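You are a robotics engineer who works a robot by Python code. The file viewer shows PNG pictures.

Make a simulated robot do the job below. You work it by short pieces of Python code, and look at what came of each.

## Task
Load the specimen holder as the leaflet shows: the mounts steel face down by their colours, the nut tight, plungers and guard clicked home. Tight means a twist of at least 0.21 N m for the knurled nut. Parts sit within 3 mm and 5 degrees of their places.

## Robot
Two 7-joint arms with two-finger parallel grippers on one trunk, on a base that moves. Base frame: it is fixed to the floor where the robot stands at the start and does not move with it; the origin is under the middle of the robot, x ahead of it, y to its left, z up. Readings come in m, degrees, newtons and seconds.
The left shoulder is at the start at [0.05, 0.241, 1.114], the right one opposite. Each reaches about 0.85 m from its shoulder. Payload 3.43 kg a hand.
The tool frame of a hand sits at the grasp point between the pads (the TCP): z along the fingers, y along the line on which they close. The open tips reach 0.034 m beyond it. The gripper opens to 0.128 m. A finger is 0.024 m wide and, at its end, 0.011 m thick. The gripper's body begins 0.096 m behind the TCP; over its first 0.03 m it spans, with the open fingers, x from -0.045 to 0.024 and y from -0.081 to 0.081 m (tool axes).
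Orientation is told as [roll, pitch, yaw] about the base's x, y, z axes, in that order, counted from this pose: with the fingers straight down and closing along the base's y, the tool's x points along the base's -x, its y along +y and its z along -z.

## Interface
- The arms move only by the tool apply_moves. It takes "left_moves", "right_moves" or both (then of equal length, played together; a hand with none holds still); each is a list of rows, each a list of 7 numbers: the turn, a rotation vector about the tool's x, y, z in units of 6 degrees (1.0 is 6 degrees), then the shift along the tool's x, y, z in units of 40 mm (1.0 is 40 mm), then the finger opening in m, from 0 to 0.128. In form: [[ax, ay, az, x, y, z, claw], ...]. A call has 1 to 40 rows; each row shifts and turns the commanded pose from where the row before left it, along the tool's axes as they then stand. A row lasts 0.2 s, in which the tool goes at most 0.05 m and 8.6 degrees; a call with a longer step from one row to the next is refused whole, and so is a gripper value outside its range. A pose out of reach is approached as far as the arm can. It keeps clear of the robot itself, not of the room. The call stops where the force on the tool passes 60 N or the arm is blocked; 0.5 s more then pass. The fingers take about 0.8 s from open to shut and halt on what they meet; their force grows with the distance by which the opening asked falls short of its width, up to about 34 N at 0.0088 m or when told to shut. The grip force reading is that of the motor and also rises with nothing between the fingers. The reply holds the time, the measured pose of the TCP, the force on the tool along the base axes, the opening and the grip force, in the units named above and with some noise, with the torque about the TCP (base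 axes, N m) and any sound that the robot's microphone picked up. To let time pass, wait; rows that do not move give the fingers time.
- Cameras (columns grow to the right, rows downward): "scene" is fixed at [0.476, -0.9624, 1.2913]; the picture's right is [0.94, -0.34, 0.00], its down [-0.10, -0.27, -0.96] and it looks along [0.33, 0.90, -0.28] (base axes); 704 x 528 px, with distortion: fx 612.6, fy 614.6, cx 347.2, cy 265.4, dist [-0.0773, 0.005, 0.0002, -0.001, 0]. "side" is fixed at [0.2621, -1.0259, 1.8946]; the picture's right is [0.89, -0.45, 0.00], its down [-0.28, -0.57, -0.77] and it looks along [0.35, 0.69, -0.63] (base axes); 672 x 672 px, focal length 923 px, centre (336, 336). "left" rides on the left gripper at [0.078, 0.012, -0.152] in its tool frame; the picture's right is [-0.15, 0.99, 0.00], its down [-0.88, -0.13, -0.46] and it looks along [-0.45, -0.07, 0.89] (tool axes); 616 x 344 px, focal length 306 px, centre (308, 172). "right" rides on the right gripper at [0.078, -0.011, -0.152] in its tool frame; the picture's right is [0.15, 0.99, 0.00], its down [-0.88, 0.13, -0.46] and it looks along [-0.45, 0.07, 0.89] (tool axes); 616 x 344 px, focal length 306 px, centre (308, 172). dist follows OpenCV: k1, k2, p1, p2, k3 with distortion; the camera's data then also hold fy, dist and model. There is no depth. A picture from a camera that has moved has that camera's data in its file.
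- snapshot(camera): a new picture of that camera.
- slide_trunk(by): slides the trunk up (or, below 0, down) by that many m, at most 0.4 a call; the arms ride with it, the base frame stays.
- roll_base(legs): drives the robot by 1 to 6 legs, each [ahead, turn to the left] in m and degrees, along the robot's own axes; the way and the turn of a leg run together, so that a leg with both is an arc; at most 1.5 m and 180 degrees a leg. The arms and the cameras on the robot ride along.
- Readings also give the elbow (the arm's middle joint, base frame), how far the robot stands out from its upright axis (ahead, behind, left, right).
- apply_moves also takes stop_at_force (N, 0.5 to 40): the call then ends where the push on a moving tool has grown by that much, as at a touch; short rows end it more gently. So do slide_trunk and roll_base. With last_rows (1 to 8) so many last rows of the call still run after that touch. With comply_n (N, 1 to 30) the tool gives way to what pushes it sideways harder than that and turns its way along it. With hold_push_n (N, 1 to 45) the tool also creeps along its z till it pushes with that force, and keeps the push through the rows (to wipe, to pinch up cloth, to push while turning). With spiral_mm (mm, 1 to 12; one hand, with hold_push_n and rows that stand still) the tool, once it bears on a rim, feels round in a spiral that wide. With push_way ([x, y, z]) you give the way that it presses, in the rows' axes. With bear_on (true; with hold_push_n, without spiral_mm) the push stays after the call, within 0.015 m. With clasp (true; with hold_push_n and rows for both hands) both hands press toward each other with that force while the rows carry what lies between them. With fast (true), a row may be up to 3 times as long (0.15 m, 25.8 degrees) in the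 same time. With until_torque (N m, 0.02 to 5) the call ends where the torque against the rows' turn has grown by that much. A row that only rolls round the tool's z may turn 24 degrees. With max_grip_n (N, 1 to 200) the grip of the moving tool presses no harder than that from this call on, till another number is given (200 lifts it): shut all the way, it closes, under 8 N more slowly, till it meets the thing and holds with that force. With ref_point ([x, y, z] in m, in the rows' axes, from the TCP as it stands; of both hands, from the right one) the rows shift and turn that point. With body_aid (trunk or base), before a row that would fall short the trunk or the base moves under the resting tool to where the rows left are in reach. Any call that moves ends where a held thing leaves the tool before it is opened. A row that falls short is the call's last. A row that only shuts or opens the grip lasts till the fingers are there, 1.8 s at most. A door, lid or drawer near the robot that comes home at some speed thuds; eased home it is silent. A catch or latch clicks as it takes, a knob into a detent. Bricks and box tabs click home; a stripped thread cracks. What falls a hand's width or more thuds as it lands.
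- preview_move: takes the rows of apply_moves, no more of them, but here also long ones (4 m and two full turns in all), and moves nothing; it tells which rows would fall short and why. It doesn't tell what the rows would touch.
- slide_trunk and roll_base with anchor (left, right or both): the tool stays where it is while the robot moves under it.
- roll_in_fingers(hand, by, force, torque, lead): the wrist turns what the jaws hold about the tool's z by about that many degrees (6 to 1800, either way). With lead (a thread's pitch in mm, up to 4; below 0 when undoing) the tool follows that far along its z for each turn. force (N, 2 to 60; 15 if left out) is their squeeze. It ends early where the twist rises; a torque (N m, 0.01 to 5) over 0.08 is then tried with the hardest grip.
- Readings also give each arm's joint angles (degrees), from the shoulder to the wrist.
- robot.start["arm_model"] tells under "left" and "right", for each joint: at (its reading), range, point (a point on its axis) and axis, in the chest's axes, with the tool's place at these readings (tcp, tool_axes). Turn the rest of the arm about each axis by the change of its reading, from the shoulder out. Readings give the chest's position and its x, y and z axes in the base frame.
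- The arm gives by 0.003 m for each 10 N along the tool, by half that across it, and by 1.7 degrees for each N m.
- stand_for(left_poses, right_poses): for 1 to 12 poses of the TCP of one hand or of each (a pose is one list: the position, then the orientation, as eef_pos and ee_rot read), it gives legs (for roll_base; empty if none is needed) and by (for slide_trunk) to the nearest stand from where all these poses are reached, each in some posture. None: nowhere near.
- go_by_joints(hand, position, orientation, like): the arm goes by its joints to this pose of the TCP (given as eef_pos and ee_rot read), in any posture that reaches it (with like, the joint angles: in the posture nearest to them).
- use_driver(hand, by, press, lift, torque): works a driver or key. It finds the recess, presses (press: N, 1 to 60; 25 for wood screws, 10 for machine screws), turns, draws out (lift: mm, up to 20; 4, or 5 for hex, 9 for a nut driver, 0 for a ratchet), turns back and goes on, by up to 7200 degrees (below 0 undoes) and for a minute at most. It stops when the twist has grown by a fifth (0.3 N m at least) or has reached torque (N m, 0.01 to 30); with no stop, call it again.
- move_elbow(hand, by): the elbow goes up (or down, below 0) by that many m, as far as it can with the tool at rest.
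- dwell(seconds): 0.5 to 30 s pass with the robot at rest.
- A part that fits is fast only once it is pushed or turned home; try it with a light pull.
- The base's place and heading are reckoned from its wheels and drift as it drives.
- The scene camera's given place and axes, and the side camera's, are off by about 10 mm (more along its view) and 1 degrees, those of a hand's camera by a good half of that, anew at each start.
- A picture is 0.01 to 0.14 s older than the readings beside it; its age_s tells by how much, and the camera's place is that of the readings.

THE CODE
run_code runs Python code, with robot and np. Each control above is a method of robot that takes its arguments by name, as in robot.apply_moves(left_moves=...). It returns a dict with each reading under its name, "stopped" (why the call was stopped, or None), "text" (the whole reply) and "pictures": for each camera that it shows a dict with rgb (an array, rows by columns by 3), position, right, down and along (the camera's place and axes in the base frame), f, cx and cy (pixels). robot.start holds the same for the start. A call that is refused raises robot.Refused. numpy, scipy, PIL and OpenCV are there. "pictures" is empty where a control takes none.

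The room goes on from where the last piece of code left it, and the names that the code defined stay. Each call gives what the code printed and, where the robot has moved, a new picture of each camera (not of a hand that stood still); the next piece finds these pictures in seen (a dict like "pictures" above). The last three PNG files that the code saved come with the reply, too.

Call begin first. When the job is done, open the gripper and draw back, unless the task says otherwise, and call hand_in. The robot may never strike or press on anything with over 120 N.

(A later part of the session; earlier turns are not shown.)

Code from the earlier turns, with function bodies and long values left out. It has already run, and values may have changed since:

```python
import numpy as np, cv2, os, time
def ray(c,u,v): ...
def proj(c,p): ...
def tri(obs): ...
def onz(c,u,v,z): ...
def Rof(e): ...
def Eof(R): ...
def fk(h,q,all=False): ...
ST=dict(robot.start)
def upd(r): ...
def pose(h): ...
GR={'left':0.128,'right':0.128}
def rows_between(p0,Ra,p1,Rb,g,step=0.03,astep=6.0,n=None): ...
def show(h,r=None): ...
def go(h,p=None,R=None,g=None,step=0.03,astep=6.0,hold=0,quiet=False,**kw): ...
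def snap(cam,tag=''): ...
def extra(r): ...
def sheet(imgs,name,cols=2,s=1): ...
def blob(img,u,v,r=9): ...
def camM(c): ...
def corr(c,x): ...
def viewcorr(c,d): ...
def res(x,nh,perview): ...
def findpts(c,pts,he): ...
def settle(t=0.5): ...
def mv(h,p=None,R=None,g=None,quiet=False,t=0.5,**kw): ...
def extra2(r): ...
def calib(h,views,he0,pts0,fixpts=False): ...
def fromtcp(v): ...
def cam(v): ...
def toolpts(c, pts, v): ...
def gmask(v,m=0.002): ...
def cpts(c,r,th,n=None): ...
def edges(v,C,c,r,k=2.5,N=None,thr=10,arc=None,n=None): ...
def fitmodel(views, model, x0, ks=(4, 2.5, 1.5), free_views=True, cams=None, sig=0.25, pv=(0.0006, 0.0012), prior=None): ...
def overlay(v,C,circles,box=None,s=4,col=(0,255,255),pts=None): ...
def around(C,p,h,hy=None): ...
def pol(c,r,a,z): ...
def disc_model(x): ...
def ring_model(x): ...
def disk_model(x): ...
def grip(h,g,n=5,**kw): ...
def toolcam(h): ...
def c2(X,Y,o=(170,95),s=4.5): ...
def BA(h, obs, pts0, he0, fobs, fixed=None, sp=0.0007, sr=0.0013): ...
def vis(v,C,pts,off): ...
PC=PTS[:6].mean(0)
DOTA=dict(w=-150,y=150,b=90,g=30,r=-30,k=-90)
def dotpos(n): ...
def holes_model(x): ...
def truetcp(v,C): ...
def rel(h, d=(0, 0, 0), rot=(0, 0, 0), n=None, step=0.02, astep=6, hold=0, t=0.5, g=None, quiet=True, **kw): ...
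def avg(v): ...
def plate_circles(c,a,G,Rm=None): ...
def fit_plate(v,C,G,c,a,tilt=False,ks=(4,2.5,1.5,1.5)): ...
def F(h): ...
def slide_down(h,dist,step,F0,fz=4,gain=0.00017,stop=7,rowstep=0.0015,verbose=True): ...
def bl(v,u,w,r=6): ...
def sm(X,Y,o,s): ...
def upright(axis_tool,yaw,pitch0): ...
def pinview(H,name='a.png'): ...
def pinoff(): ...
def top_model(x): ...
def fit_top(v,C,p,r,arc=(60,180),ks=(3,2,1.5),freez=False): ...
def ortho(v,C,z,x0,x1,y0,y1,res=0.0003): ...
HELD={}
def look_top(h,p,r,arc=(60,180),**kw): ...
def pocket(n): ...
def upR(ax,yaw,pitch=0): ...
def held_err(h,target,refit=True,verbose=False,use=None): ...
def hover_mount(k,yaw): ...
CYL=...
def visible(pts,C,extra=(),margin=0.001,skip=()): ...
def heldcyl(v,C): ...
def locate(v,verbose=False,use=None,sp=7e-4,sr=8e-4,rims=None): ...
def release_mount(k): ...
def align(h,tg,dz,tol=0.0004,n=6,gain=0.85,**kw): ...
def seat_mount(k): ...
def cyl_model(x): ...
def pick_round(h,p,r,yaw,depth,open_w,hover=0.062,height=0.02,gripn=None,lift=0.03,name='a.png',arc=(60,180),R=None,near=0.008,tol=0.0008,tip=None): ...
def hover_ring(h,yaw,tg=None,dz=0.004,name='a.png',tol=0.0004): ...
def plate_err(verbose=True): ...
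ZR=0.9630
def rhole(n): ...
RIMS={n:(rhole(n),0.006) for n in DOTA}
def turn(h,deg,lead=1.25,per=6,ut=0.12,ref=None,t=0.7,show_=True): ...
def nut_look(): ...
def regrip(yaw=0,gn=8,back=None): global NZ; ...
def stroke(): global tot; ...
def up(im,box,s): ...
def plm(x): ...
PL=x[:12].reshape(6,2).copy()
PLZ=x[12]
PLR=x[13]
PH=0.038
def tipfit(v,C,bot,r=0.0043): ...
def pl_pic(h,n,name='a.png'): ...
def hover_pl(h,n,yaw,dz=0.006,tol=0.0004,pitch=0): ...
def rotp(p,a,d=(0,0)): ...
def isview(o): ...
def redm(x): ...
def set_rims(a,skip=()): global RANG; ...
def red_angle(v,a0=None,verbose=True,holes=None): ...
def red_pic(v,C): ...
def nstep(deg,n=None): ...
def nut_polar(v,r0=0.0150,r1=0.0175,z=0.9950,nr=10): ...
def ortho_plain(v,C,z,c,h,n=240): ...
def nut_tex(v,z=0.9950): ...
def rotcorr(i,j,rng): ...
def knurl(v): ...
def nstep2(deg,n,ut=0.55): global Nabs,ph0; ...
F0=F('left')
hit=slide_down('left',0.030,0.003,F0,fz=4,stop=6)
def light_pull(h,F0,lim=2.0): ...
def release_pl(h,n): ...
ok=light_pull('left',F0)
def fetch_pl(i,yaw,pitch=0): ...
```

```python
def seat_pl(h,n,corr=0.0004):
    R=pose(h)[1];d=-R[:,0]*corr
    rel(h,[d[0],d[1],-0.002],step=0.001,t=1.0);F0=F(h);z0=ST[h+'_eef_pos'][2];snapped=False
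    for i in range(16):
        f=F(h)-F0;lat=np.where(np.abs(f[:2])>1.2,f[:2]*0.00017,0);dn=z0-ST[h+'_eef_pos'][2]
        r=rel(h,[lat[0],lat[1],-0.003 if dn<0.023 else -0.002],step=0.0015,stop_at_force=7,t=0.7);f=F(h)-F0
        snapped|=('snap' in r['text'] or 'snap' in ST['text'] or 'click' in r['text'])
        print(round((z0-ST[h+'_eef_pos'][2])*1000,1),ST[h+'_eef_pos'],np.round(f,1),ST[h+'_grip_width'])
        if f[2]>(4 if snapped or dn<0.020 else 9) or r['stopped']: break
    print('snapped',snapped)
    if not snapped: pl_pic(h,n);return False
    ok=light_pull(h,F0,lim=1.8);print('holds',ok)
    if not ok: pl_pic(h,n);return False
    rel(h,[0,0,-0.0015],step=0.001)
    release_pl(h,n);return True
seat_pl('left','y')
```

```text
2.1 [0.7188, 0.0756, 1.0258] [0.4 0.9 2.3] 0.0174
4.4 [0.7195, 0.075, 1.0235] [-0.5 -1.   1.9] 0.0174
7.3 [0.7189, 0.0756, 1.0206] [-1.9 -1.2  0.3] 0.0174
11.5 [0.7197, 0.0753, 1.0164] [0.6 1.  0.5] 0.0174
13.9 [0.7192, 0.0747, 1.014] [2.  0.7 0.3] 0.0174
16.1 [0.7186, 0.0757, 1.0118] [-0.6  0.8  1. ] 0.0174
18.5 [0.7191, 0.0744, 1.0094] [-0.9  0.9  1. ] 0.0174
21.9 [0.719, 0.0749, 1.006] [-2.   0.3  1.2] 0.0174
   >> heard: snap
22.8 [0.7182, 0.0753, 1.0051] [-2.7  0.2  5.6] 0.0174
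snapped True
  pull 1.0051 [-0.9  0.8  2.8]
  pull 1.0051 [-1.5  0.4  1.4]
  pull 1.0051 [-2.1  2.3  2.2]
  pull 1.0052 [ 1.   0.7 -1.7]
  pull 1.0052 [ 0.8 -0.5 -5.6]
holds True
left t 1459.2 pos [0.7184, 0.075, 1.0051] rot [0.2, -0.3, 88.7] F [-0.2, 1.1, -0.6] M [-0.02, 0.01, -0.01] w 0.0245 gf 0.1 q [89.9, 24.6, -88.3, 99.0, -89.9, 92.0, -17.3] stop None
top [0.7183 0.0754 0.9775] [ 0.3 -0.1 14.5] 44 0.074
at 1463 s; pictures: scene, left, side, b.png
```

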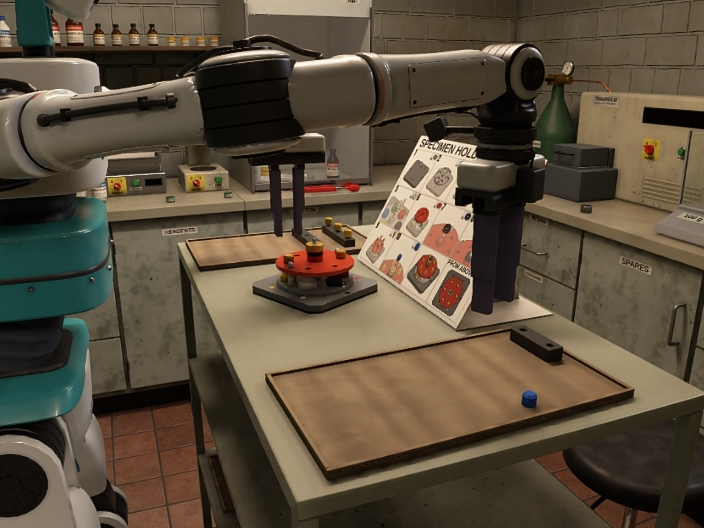

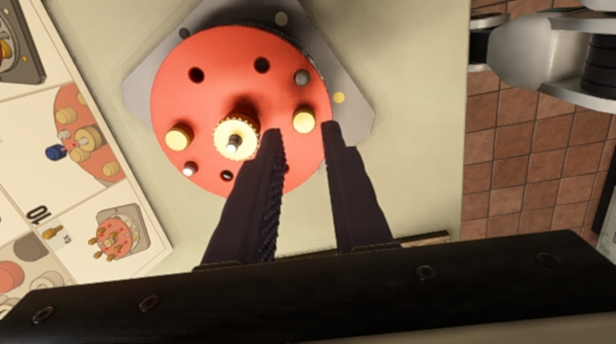

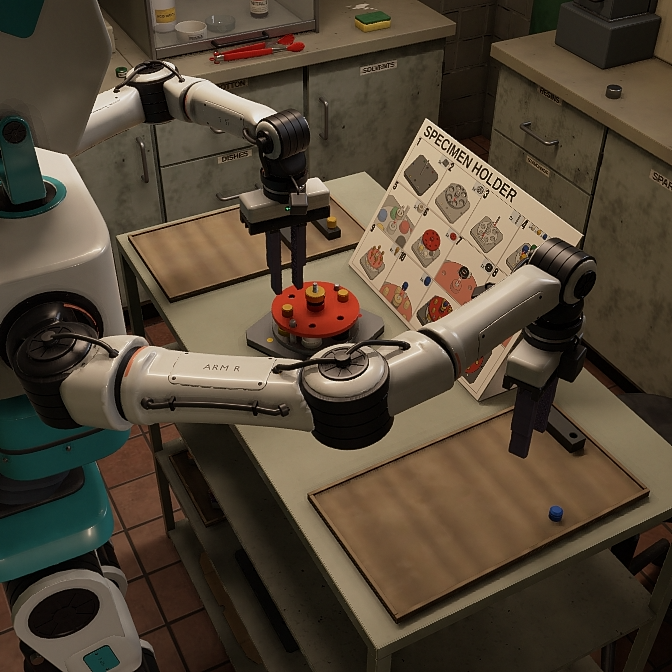

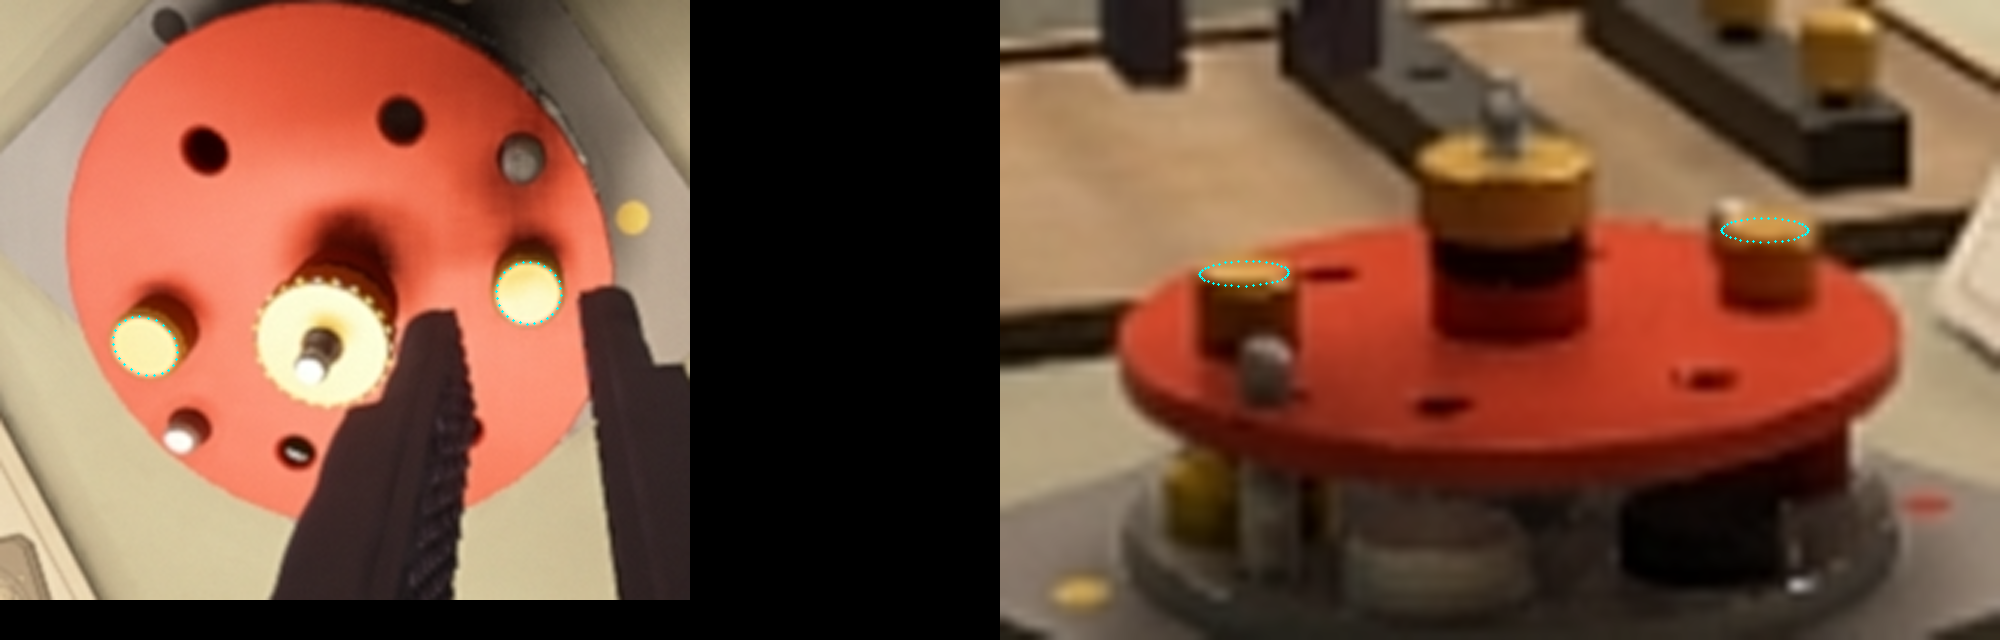

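```python
fetch_pl(0,90)
print(hover_pl('left','w',148.4))
pl_pic('left','w')
```

```text
hover [0.8359 0.4535 0.9504] 0.114 [ -2.4   0.  -40.3]
near [0.8357 0.4533 0.9504] 0.361 [  0.6   2.  -17.1]
near [0.836  0.4536 0.9504] 0.556 [  0.3   0.2 -18.2]
down [0.8358 0.4538 0.9504] 0.393 [ 0.6  0.  -1.3]
left t 1479.2 pos [0.8348, 0.4537, 0.9777] rot [0.0, 0.2, 89.8] F [-0.2, 0.5, 0.3] M [-0.01, 0.0, -0.01] w 0.0175 gf 33.9 q [83.4, 51.4, -81.2, 59.7, -95.2, 91.0, -82.5] stop None
gripped [0.8351 0.4535 0.9504] 0.293 [ 0.3 -0.  26.9]
left t 1482.4 pos [0.8347, 0.4535, 1.0159] rot [0.0, 0.2, 89.8] F [0.4, 0.2, -0.8] M [0.01, -0.04, 0.02] w 0.0175 gf 34.0 q [87.3, 51.4, -80.3, 59.6, -95.1, 95.6, -82.6] stop None
lifted 0.139 [-0.4  0.1 26.9]
{'o': array([-0.0004,  0.0001,  0.0269]), 'ax': array([-0.0026,  0.0006,  1.    ]), 'r': np.float64(0.008103488980873558), 'height': 0.038}
dots 7 target-bottom mm [ -2.25   0.67 -60.56] refit shift [ 0.75 -0.83  0.  ] axis [ 0.0019 -0.0033 -1.    ]
dots 7 target-bottom mm [  1.35   1.61 -16.8 ] refit shift [0.61 0.62 0.  ] axis [ 0.0006 -0.0012 -1.    ]
dots 6 target-bottom mm [-0.08 -0.03 -6.14] refit shift [ 0.57 -0.68  0.  ] axis [-0.0004 -0.0014 -1.    ]
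True
  locate [('w', 23), ('r', 12), ('k', 24), ('rimb', 16), ('rimg', 27), ('rimk', 30)] shift [-0.48 -0.2   1.62] med 0.23
dots 6 target-bottom mm [-0.09 -0.02 -6.16] refit shift [ 0.57 -0.71  0.  ] axis [-0.0004 -0.0014 -1.    ]
left t 1493.0 pos [0.7434, 0.0319, 1.0321] rot [0.0, 0.2, 148.8] F [0.6, -0.6, -0.8] M [0.03, 0.02, 0.0] w 0.0175 gf 34.0 q [92.5, 15.8, -84.9, 87.8, -87.9, 95.6, 40.8] stop None
tip fit - model (tool mm) [ 1.06 -0.65 -1.  ] 9 0.034
at 1493 s; pictures: scene, left, side, c.png, a.png
```

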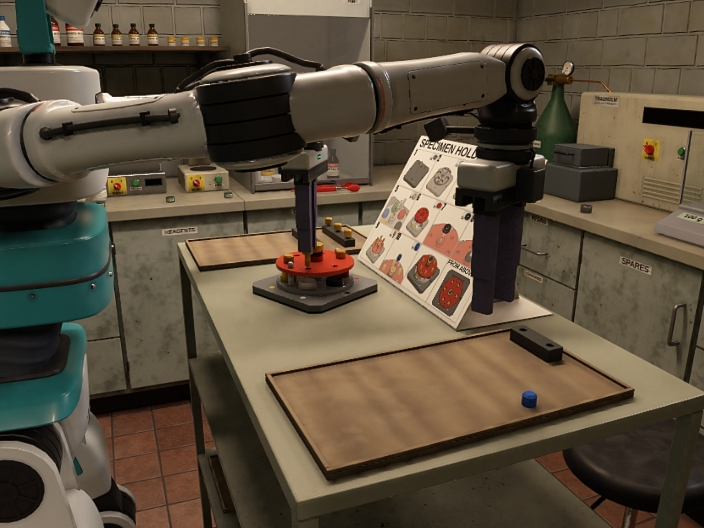

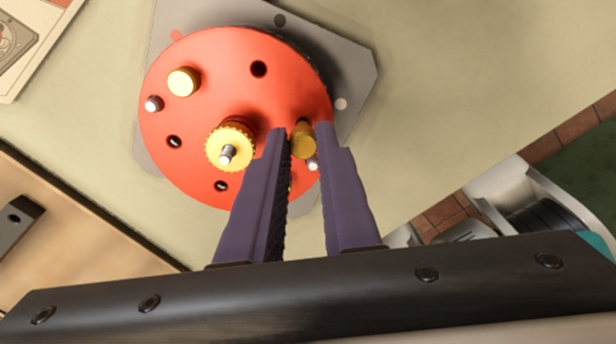

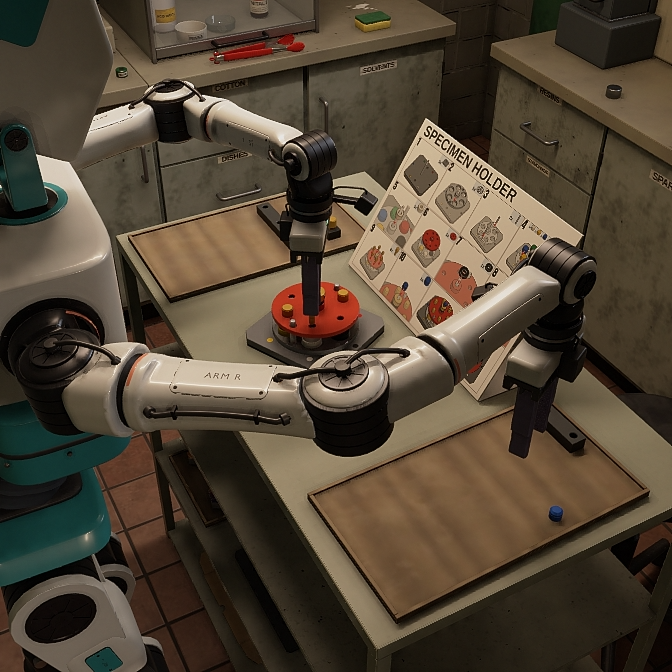

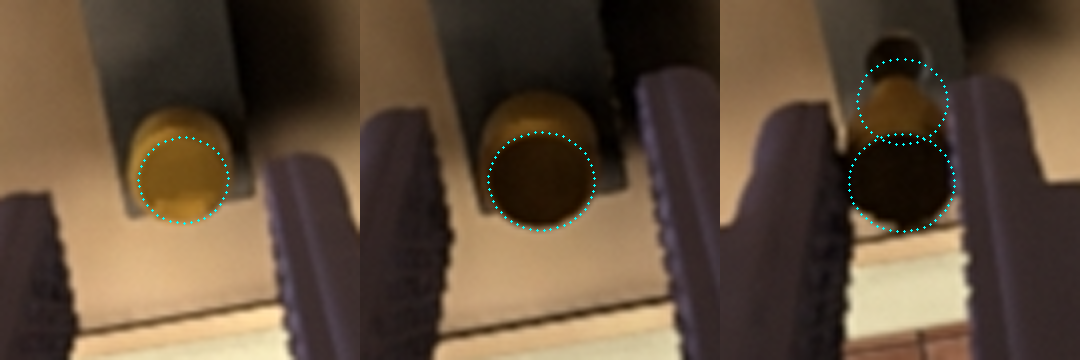

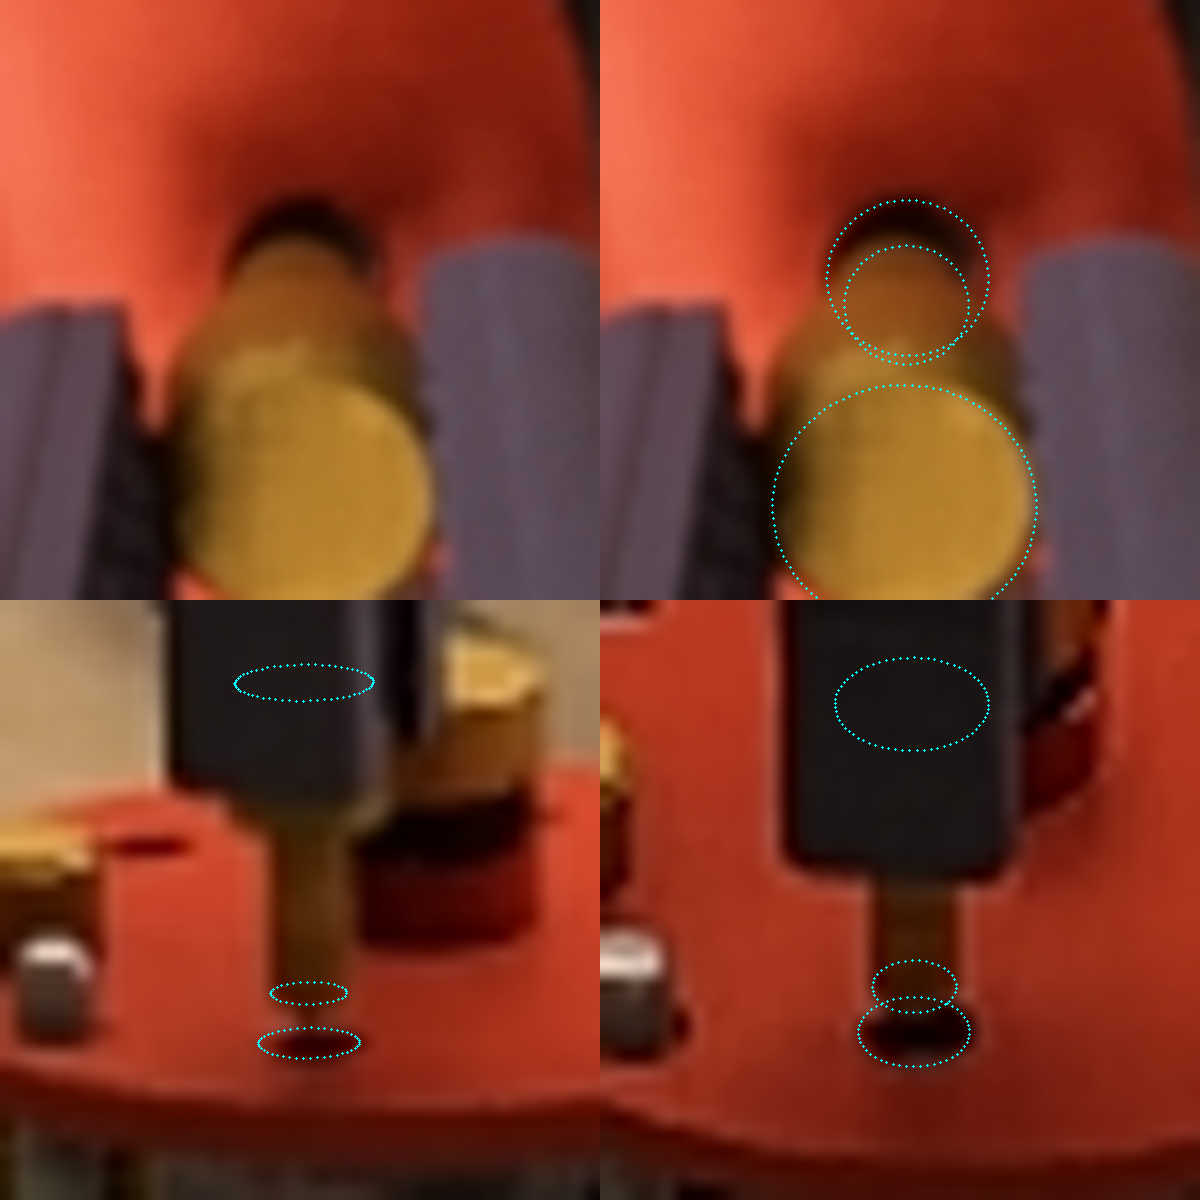

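```python
R=pose('left')[1];d=R@np.array([-0.0002,0.0006,0]);rel('left',[d[0],d[1],0.002],t=0);rel('left',[0,0,-0.002],step=0.001)
seat_pl('left','w')
```

```text
3.4 [0.7427, 0.0329, 1.0276] [ 0.4  1.2 -0.3] 0.0175
6.2 [0.7421, 0.0317, 1.0248] [ 1.7 -0.3 -0.9] 0.0175
9.4 [0.7415, 0.0321, 1.0216] [ 0.1 -0.3 -0.7] 0.0174
12.7 [0.7416, 0.0324, 1.0183] [ 0.4  0.4 -0.3] 0.0174
15.6 [0.7425, 0.0313, 1.0154] [ 1.1 -0.4 -0.2] 0.0174
17.6 [0.7433, 0.0325, 1.0134] [ 0.1  1.  -0.1] 0.0174
20.3 [0.7427, 0.0324, 1.0107] [ 0.2  0.7 -0.3] 0.0174
23.5 [0.7422, 0.0316, 1.0075] [ 0.9 -0.4 -1. ] 0.0174
   >> heard: snap
24.3 [0.7427, 0.0324, 1.0067] [2.3 0.1 1.5] 0.0174
24.3 [0.7427, 0.0324, 1.0067] [1.6 0.7 4.7] 0.0174
snapped True
  pull 1.0067 [1.2 0.6 4.1]
  pull 1.0067 [1.6 0.7 3.6]
  pull 1.0068 [ 1.3 -0.7  0.4]
  pull 1.0068 [ 0.5  1.  -2.6]
holds True
left t 1518.8 pos [0.7427, 0.0323, 1.0068] rot [-0.2, 0.1, 148.9] F [0.3, 0.1, -0.1] M [-0.02, 0.01, -0.03] w 0.0242 gf 0.1 q [89.4, 15.8, -86.8, 88.4, -90.9, 93.0, 41.1] stop None
top [0.7418 0.032  0.9775] [-0.1  0.3 14.5] 31 0.093
at 1522 s; pictures: scene, left, side, b.png
```

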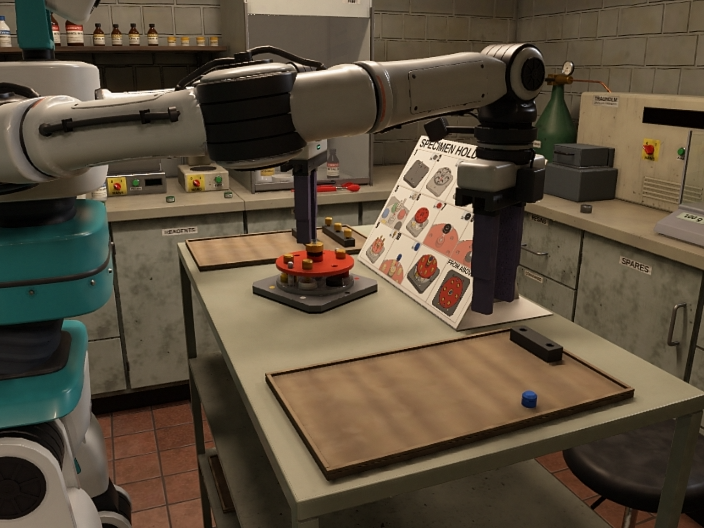

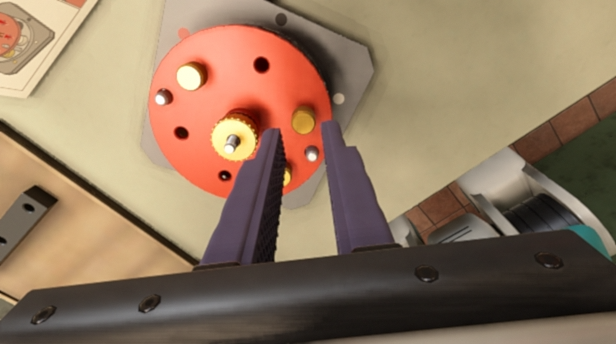

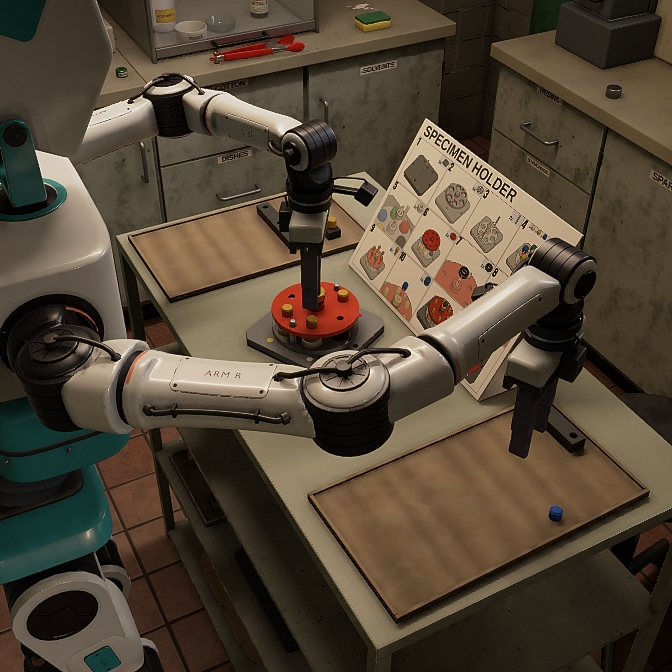

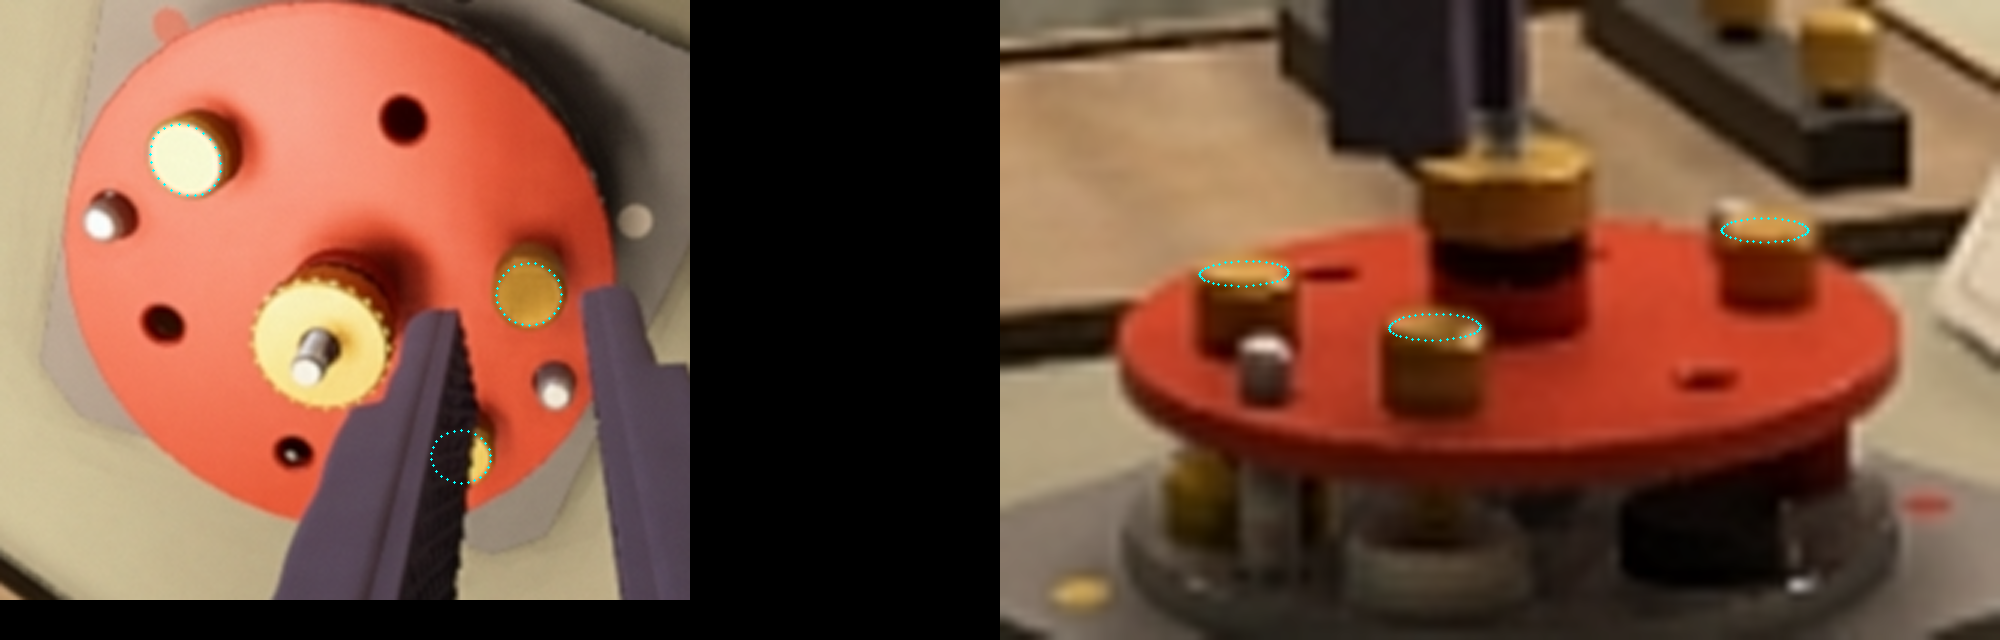

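```python
for k in 'ryw': RIMS['top'+k]=(np.r_[rhole(k)[:2],0.9775],PLR)
mv('left',[0.742,0.04,1.09],None,quiet=True)
mv('left',[0.84,0.36,1.07],[0,0,60],g=0.032,astep=7)
def prev(h,pts):
    p0,Ra=pose(h);rows=[]
    for p,e in pts:
        Rb=Rof(e);rows+=rows_between(p0,Ra,np.array(p,float),Rb,GR[h],0.04,8,None);p0,Ra=np.array(p,float),Rb
    r=robot.preview_move(**{h+'_moves':rows});print(len(rows),r['text'][:600])
for i in (5,4,3):
    for pitch in (0,-8):
        print(i,pitch,end=' ');prev('left',[(np.r_[PL[i],1.02],[0,pitch,40]),(np.r_[PL[i],0.975],[0,pitch,40])])
```

```text
left t 1526.4 pos [0.8426, 0.3604, 1.0691] rot [0.3, -0.2, 59.8] F [-0.3, -0.2, 0.5] M [-0.01, 0.03, -0.03] w 0.0325 gf 0.0 q [93.5, 44.3, -81.0, 66.0, -92.6, 101.7, -98.9] stop None
5 0 5 every row is in reach
5 -8 5 every row is in reach
4 0 5 every row is in reach
4 -8 5 every row is in reach
3 0 6 left hand would fall short: row 4 (row 4: the arm is stretched; short by 0.016 m and 2.0 degrees; no clear posture reaches the last pose from here; it does with the base 0.1 m ahead and 0.0 to the left; it does with the tool turned by [10.0, -11.0, 0.0] degrees about the base axes; with body_aid the robot looks for a place from which the rows are in reach)
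3 -8 6 every row is in reach
at 1526 s; pictures: scene, left, side
```

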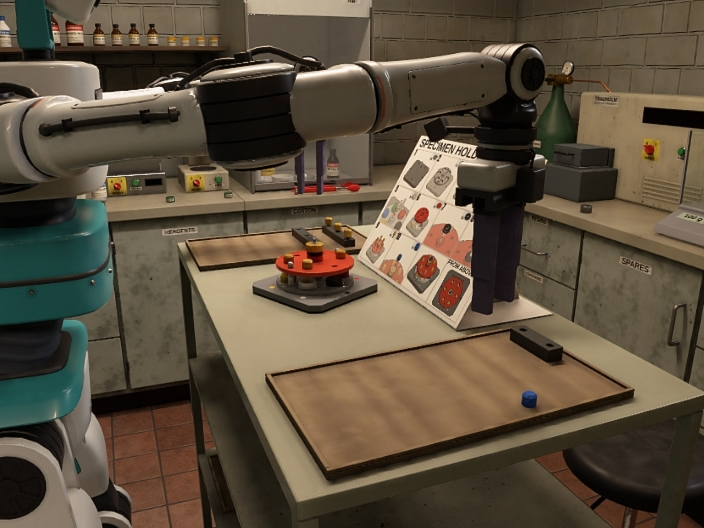

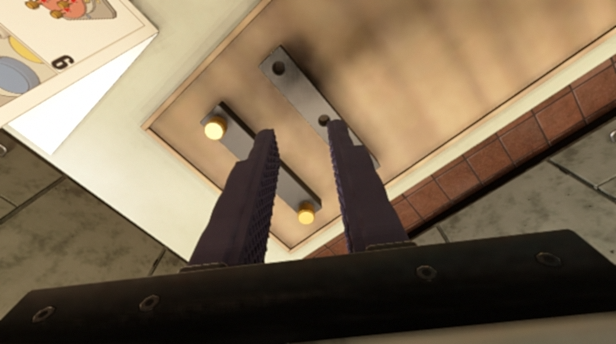

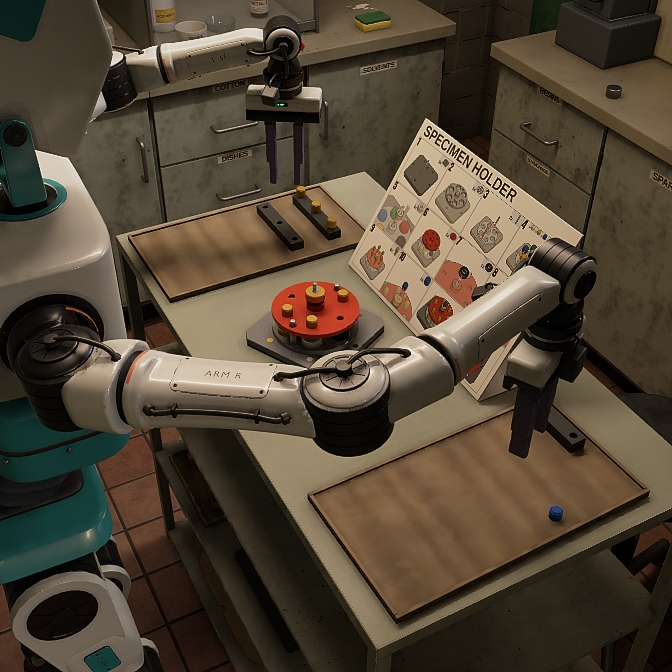

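```python
def fix_o(h):
    # refine the held head's place from the far edge of its top, over the bright red plate
    pass
fetch_pl(5,70)
print(hover_pl('left','g',148.4))
pl_pic('left','g')
```

```text
hover [0.9214 0.3274 0.9504] 0.185 [ -0.    0.1 -38.6]
near [0.9214 0.3273 0.9504] 0.258 [  0.9   1.3 -17.8]
near [0.9212 0.3267 0.9504] 0.189 [  0.4   0.  -18.3]
down [0.9208 0.3277 0.9504] 0.212 [ 0.3  0.4 -1.3]
left t 1540.2 pos [0.9204, 0.3269, 0.9771] rot [-0.3, 0.0, 70.1] F [0.1, 0.3, 0.0] M [0.0, -0.01, 0.03] w 0.0175 gf 33.9 q [86.7, 23.0, -83.2, 31.2, -96.2, 90.0, -102.2] stop None
gripped [0.9208 0.3278 0.9504] 0.165 [-0.6  0.  26.8]
left t 1543.1 pos [0.9205, 0.3276, 1.0167] rot [-0.3, 0.0, 70.1] F [-0.1, 0.0, 0.0] M [0.0, 0.0, 0.01] w 0.0175 gf 33.5 q [90.5, 22.8, -83.0, 30.9, -95.9, 93.9, -102.4] stop None
lifted 0.172 [-0.6  0.2 26.8]
{'o': array([-0.0006,  0.0002,  0.0268]), 'ax': array([-0.0001,  0.0034,  1.    ]), 'r': np.float64(0.008103488980873558), 'height': 0.038}
dots 7 target-bottom mm [  2.78   1.49 -65.99] refit shift [-0.06  0.2  -0.  ] axis [-0.0031  0.0023 -1.    ]
dots 7 target-bottom mm [ -0.16   0.49 -15.04] refit shift [ 0.17 -0.55  0.  ] axis [-0.0028  0.0022 -1.    ]
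dots 6 target-bottom mm [-0.53 -0.41 -5.88] refit shift [ 0.19 -0.54  0.  ] axis [-0.0032  0.0018 -1.    ]
dots 6 target-bottom mm [ 0.58  0.02 -5.36] refit shift [ 0.2  -0.61  0.  ] axis [-0.0021  0.0023 -1.    ]
dots 6 target-bottom mm [-0.41  0.5  -5.92] refit shift [ 0.2  -0.58  0.  ] axis [-0.0029  0.0025 -1.    ]
dots 6 target-bottom mm [ 0.18 -0.44 -5.98] refit shift [ 0.21 -0.66  0.  ] axis [-0.0025  0.0019 -1.    ]
dots 6 target-bottom mm [-0.05 -0.4  -6.49] refit shift [ 0.2  -0.62  0.  ] axis [-0.0026  0.0021 -1.    ]
True
  locate [('g', 13), ('r', 24), ('rimk', 16), ('rimtopr', 50), ('rimtopy', 42), ('rimtopw', 37)] shift [-0.44 -0.63  0.68] med 0.27
dots 6 target-bottom mm [-0.03 -0.4  -6.48] refit shift [ 0.2 -0.6  0. ] axis [-0.0026  0.0021 -1.    ]
left t 1561.8 pos [0.7954, 0.1177, 1.0337] rot [-0.2, -0.2, 148.7] F [0.4, 0.7, -0.6] M [0.0, -0.06, -0.04] w 0.0175 gf 34.5 q [89.5, 24.6, -82.4, 82.4, -91.5, 97.5, 26.0] stop None
tip fit - model (tool mm) [ 0.89 -0.25 -1.  ] 9 0.12
at 1562 s; pictures: scene, left, side, c.png, a.png
```

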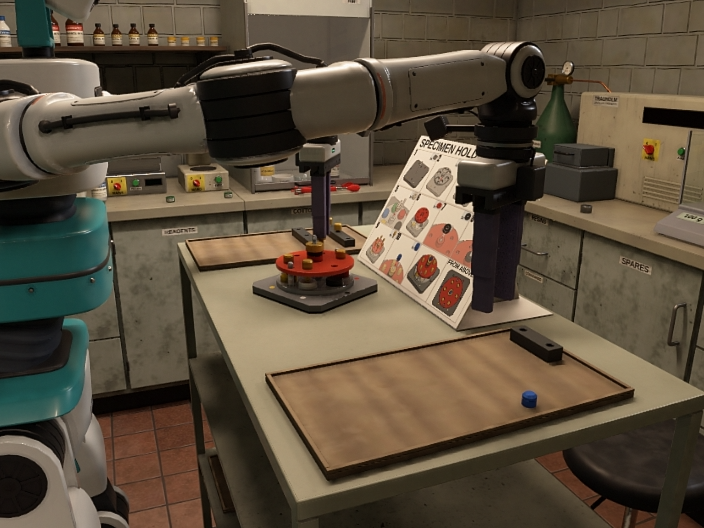

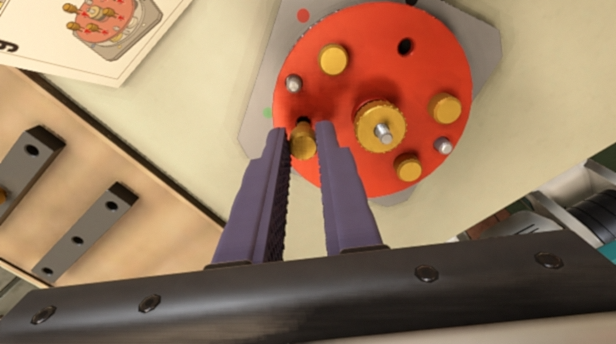

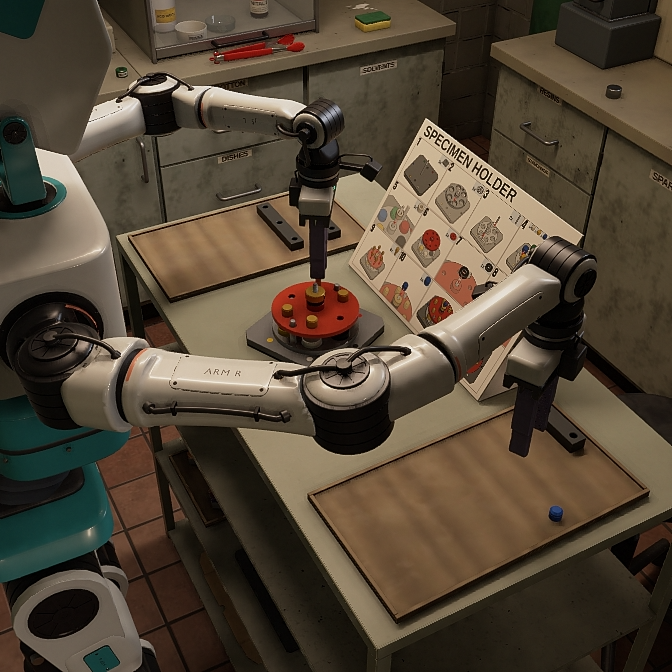

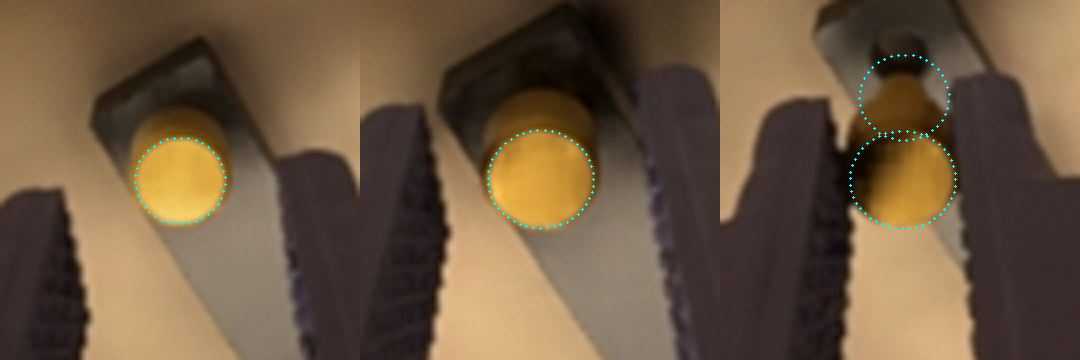

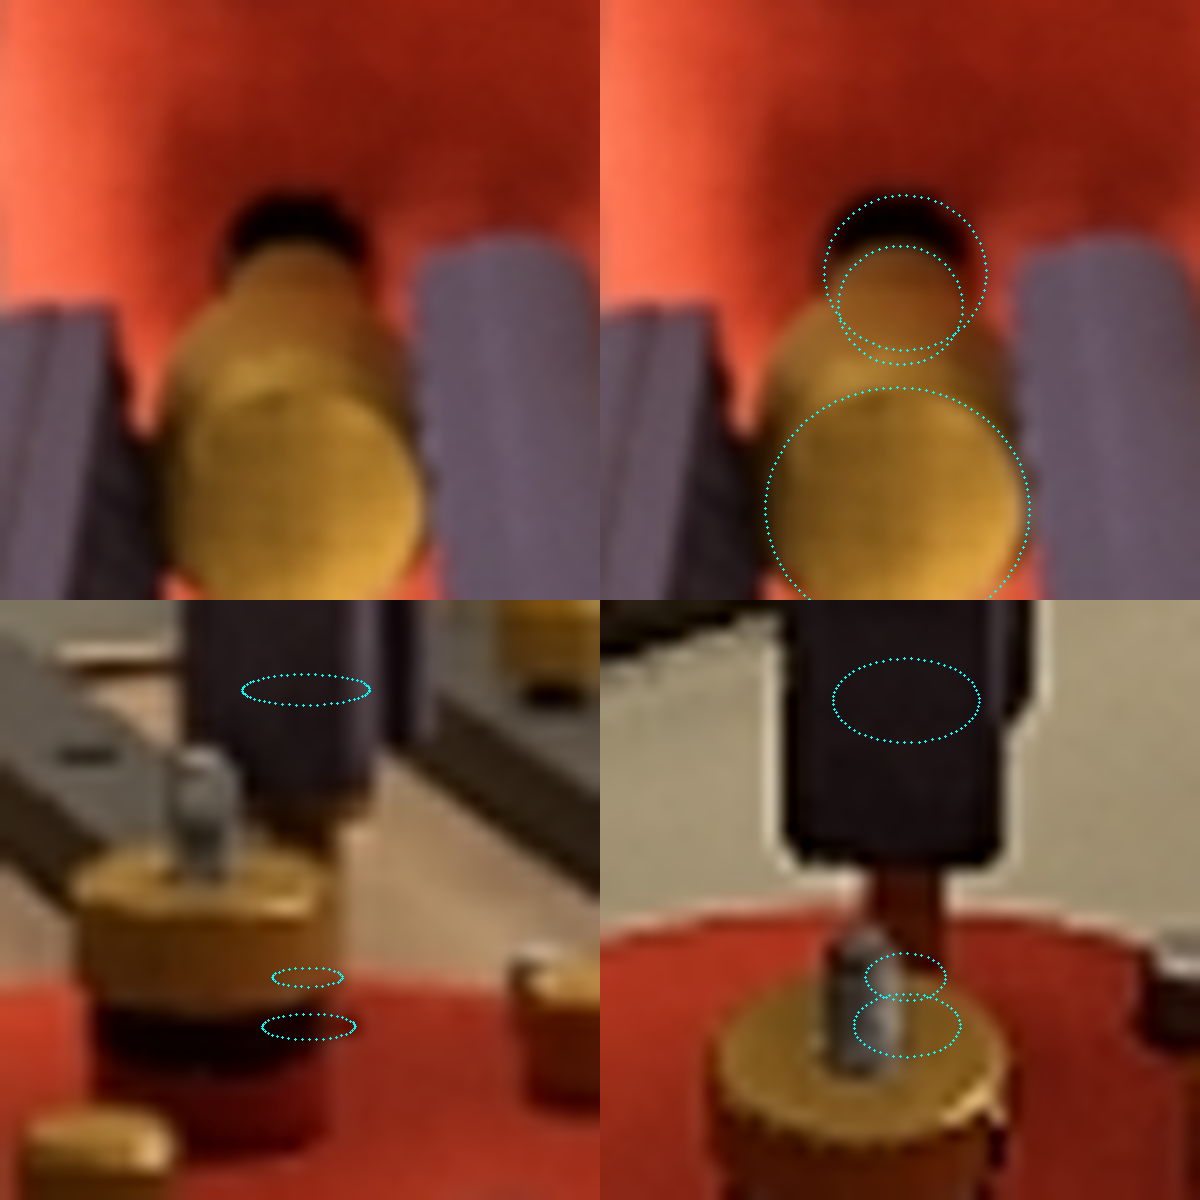

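```python
if seat_pl('left','g',corr=0.0001): RIMS['topg']=(np.r_[rhole('g')[:2],0.9775],PLR)
```

```text
3.4 [0.7935, 0.1169, 1.0272] [ 0.8 -0.8  0.3] 0.0175
7.2 [0.7956, 0.1165, 1.0234] [ 0.9 -0.1 -0.3] 0.0175
9.1 [0.7949, 0.1165, 1.0215] [ 1.2  0.1 -1.1] 0.0175
12.7 [0.7949, 0.1174, 1.0179] [ 2.1 -0.8  0.1] 0.0175
14.7 [0.7947, 0.1169, 1.0159] [ 0.4 -2.2  0.3] 0.0175
18.3 [0.7943, 0.1169, 1.0123] [ 0.   0.5 -0.9] 0.0175
20.2 [0.7958, 0.117, 1.0104] [ 1.  -0.1 -0.4] 0.0175
22.6 [0.7951, 0.1165, 1.008] [ 0.7 -0.3 -0.3] 0.0175
   >> heard: snap
24.7 [0.7951, 0.1168, 1.0059] [ 0.1 -2.2  2.4] 0.0175
24.8 [0.7954, 0.1166, 1.0058] [-1.1  0.4  6.3] 0.0175
snapped True
  pull 1.0059 [ 0.4 -0.8  4.8]
  pull 1.0059 [ 0.7 -1.   3.3]
  pull 1.0059 [ 1.5 -0.8  0.1]
  pull 1.006 [ 0.3 -0.5 -5.2]
holds True
left t 1586.1 pos [0.7954, 0.1165, 1.0059] rot [-0.2, -0.2, 148.7] F [-0.1, 0.0, 0.0] M [-0.01, -0.03, 0.02] w 0.0237 gf 0.1 q [87.0, 24.6, -83.7, 82.4, -93.5, 94.8, 25.9] stop None
top [0.7947 0.117  0.9775] [ 0.9  0.2 14.5] 41 0.193
at 1589 s; pictures: scene, left, side, b.png
```

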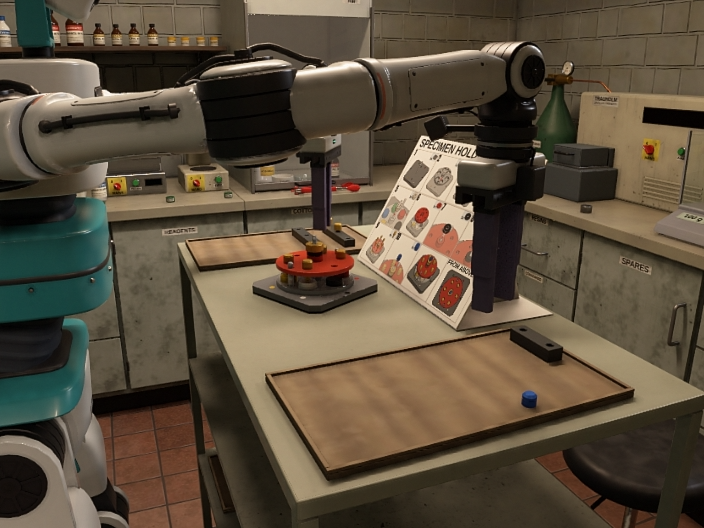

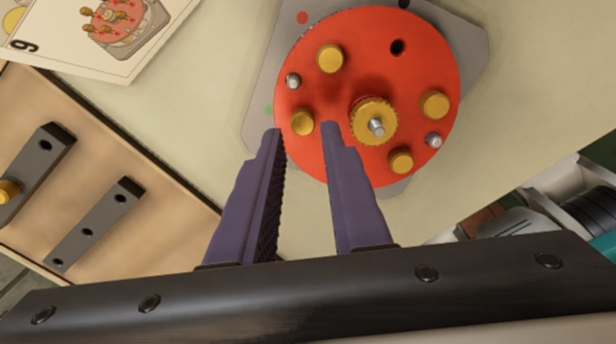

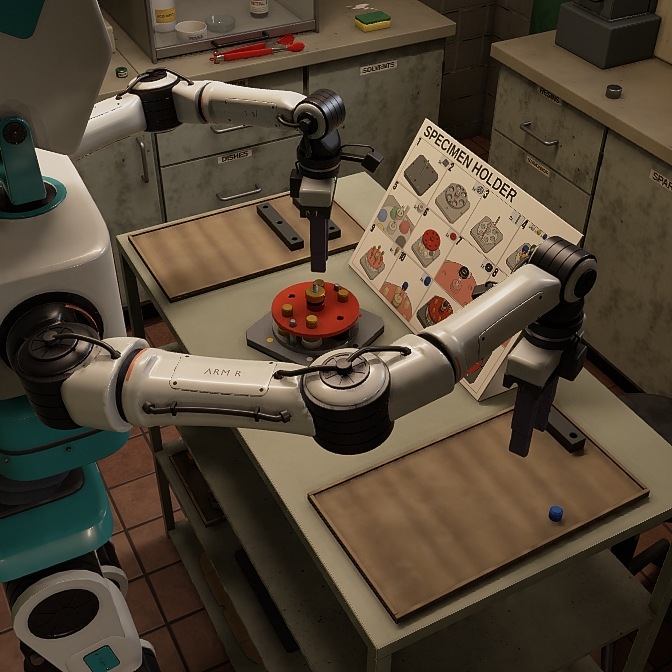

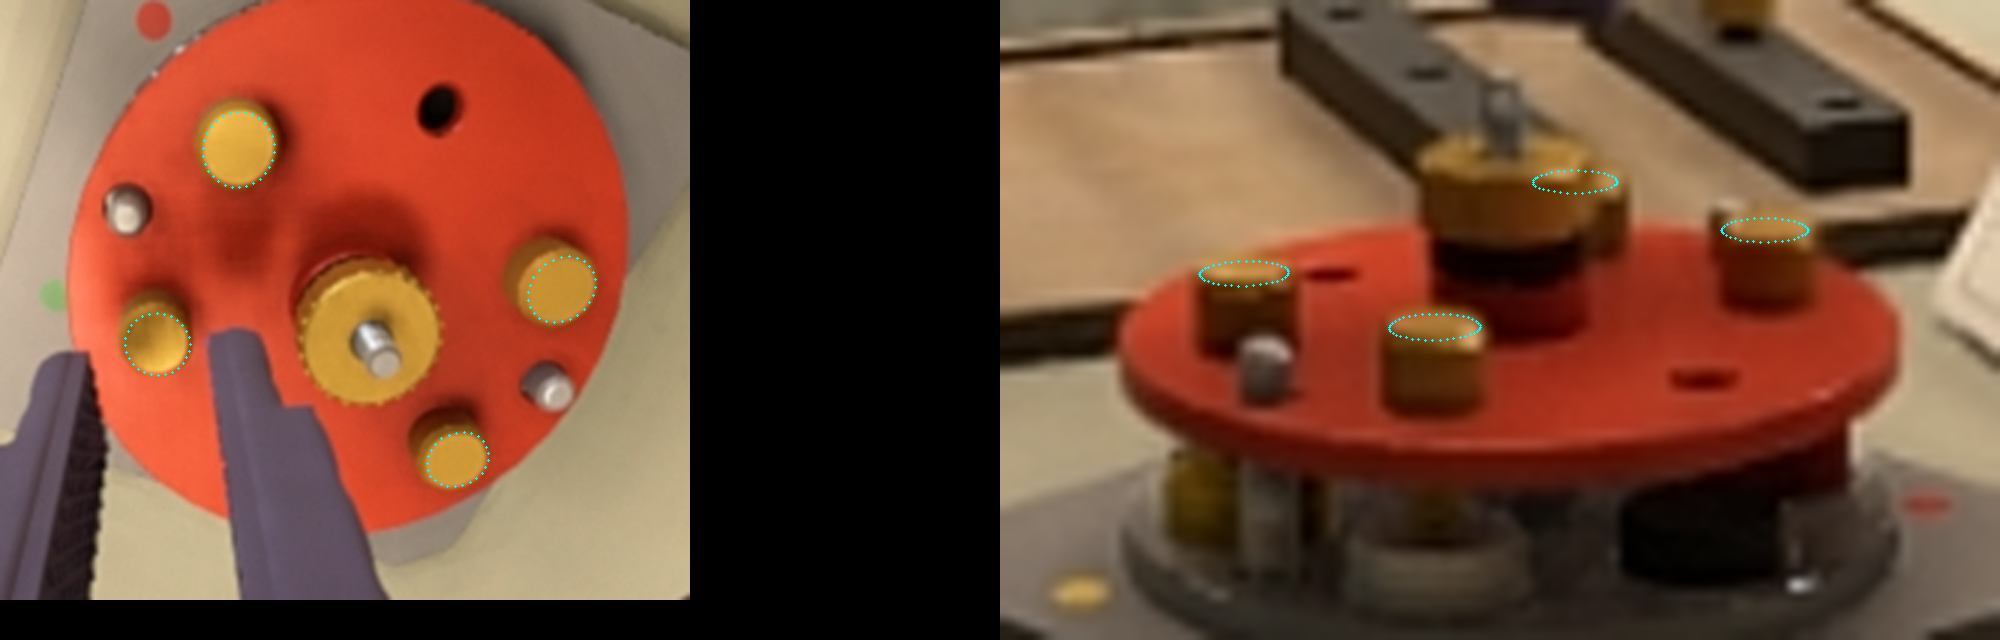

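```python
RIMS.pop('topg',None)
fetch_pl(4,40,-5)
print(hover_pl('left','k',28.4,pitch=-5))
pl_pic('left','k')
```

```text
hover [0.9195 0.3923 0.9504] 0.108 [  1.   -1.8 -35. ]
near [0.9191 0.3922 0.9504] 0.266 [ -0.9   1.1 -19.3]
near [0.9189 0.3918 0.9504] 0.169 [ -0.4  -0.4 -18.3]
down [0.9191 0.3927 0.9504] 0.256 [ 0.3 -0.9  0.5]
left t 1605.9 pos [0.9173, 0.3925, 0.9755] rot [0.2, -5.3, 40.0] F [0.6, -0.7, 0.6] M [-0.02, -0.02, 0.02] w 0.0175 gf 33.8 q [87.7, 32.1, -86.6, 39.1, -96.8, 86.4, -133.1] stop None
gripped [0.9185 0.3935 0.9504] 0.256 [ 0.4  0.  25.1]
left t 1609.0 pos [0.9162, 0.3908, 1.0147] rot [0.3, -5.2, 40.0] F [-0.2, -0.4, -0.6] M [0.0, -0.02, -0.01] w 0.0175 gf 34.2 q [91.6, 32.1, -86.3, 39.3, -96.6, 90.5, -133.3] stop None
lifted 0.208 [ 0.5  0.3 25.1]
{'o': array([0.0005, 0.0003, 0.0251]), 'ax': array([ 0.0911, -0.0036,  0.9958]), 'r': np.float64(0.008103488980873558), 'height': 0.038}
dots 6 target-bottom mm [  1.7   -0.49 -66.5 ] refit shift [ 0.28 -0.42 -0.03] axis [-0.0035 -0.0029 -1.    ]
dots 6 target-bottom mm [  1.32   0.29 -15.1 ] refit shift [ 0.04 -0.31 -0.  ] axis [-0.0032 -0.0015 -1.    ]
dots 6 target-bottom mm [-1.16  0.01 -6.49] refit shift [ 0.08 -0.29 -0.01] axis [-0.0035 -0.0022 -1.    ]
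dots 5 target-bottom mm [-0.11  0.07 -5.72] refit shift [ 0.13 -0.35 -0.01] axis [-0.0039 -0.0024 -1.    ]
True
  locate [('w', 12), ('k', 14), ('rimb', 22), ('rimtopy', 49), ('rimtopw', 52)] shift [-1.68  0.1   1.09] med 0.25
dots 5 target-bottom mm [-0.11  0.07 -5.71] refit shift [ 0.1  -0.33 -0.01] axis [-0.0039 -0.0024 -1.    ]
left t 1621.2 pos [0.7924, 0.0299, 1.0306] rot [0.2, -5.0, 28.6] F [0.0, -0.1, -0.2] M [0.01, 0.0, 0.0] w 0.0175 gf 34.0 q [94.3, 11.0, -87.4, 77.2, -91.7, 94.8, -85.7] stop None
tip fit - model (tool mm) [ 0.26 -0.74 -1.03] 8 0.026
at 1621 s; pictures: scene, left, side, c.png, a.png
```

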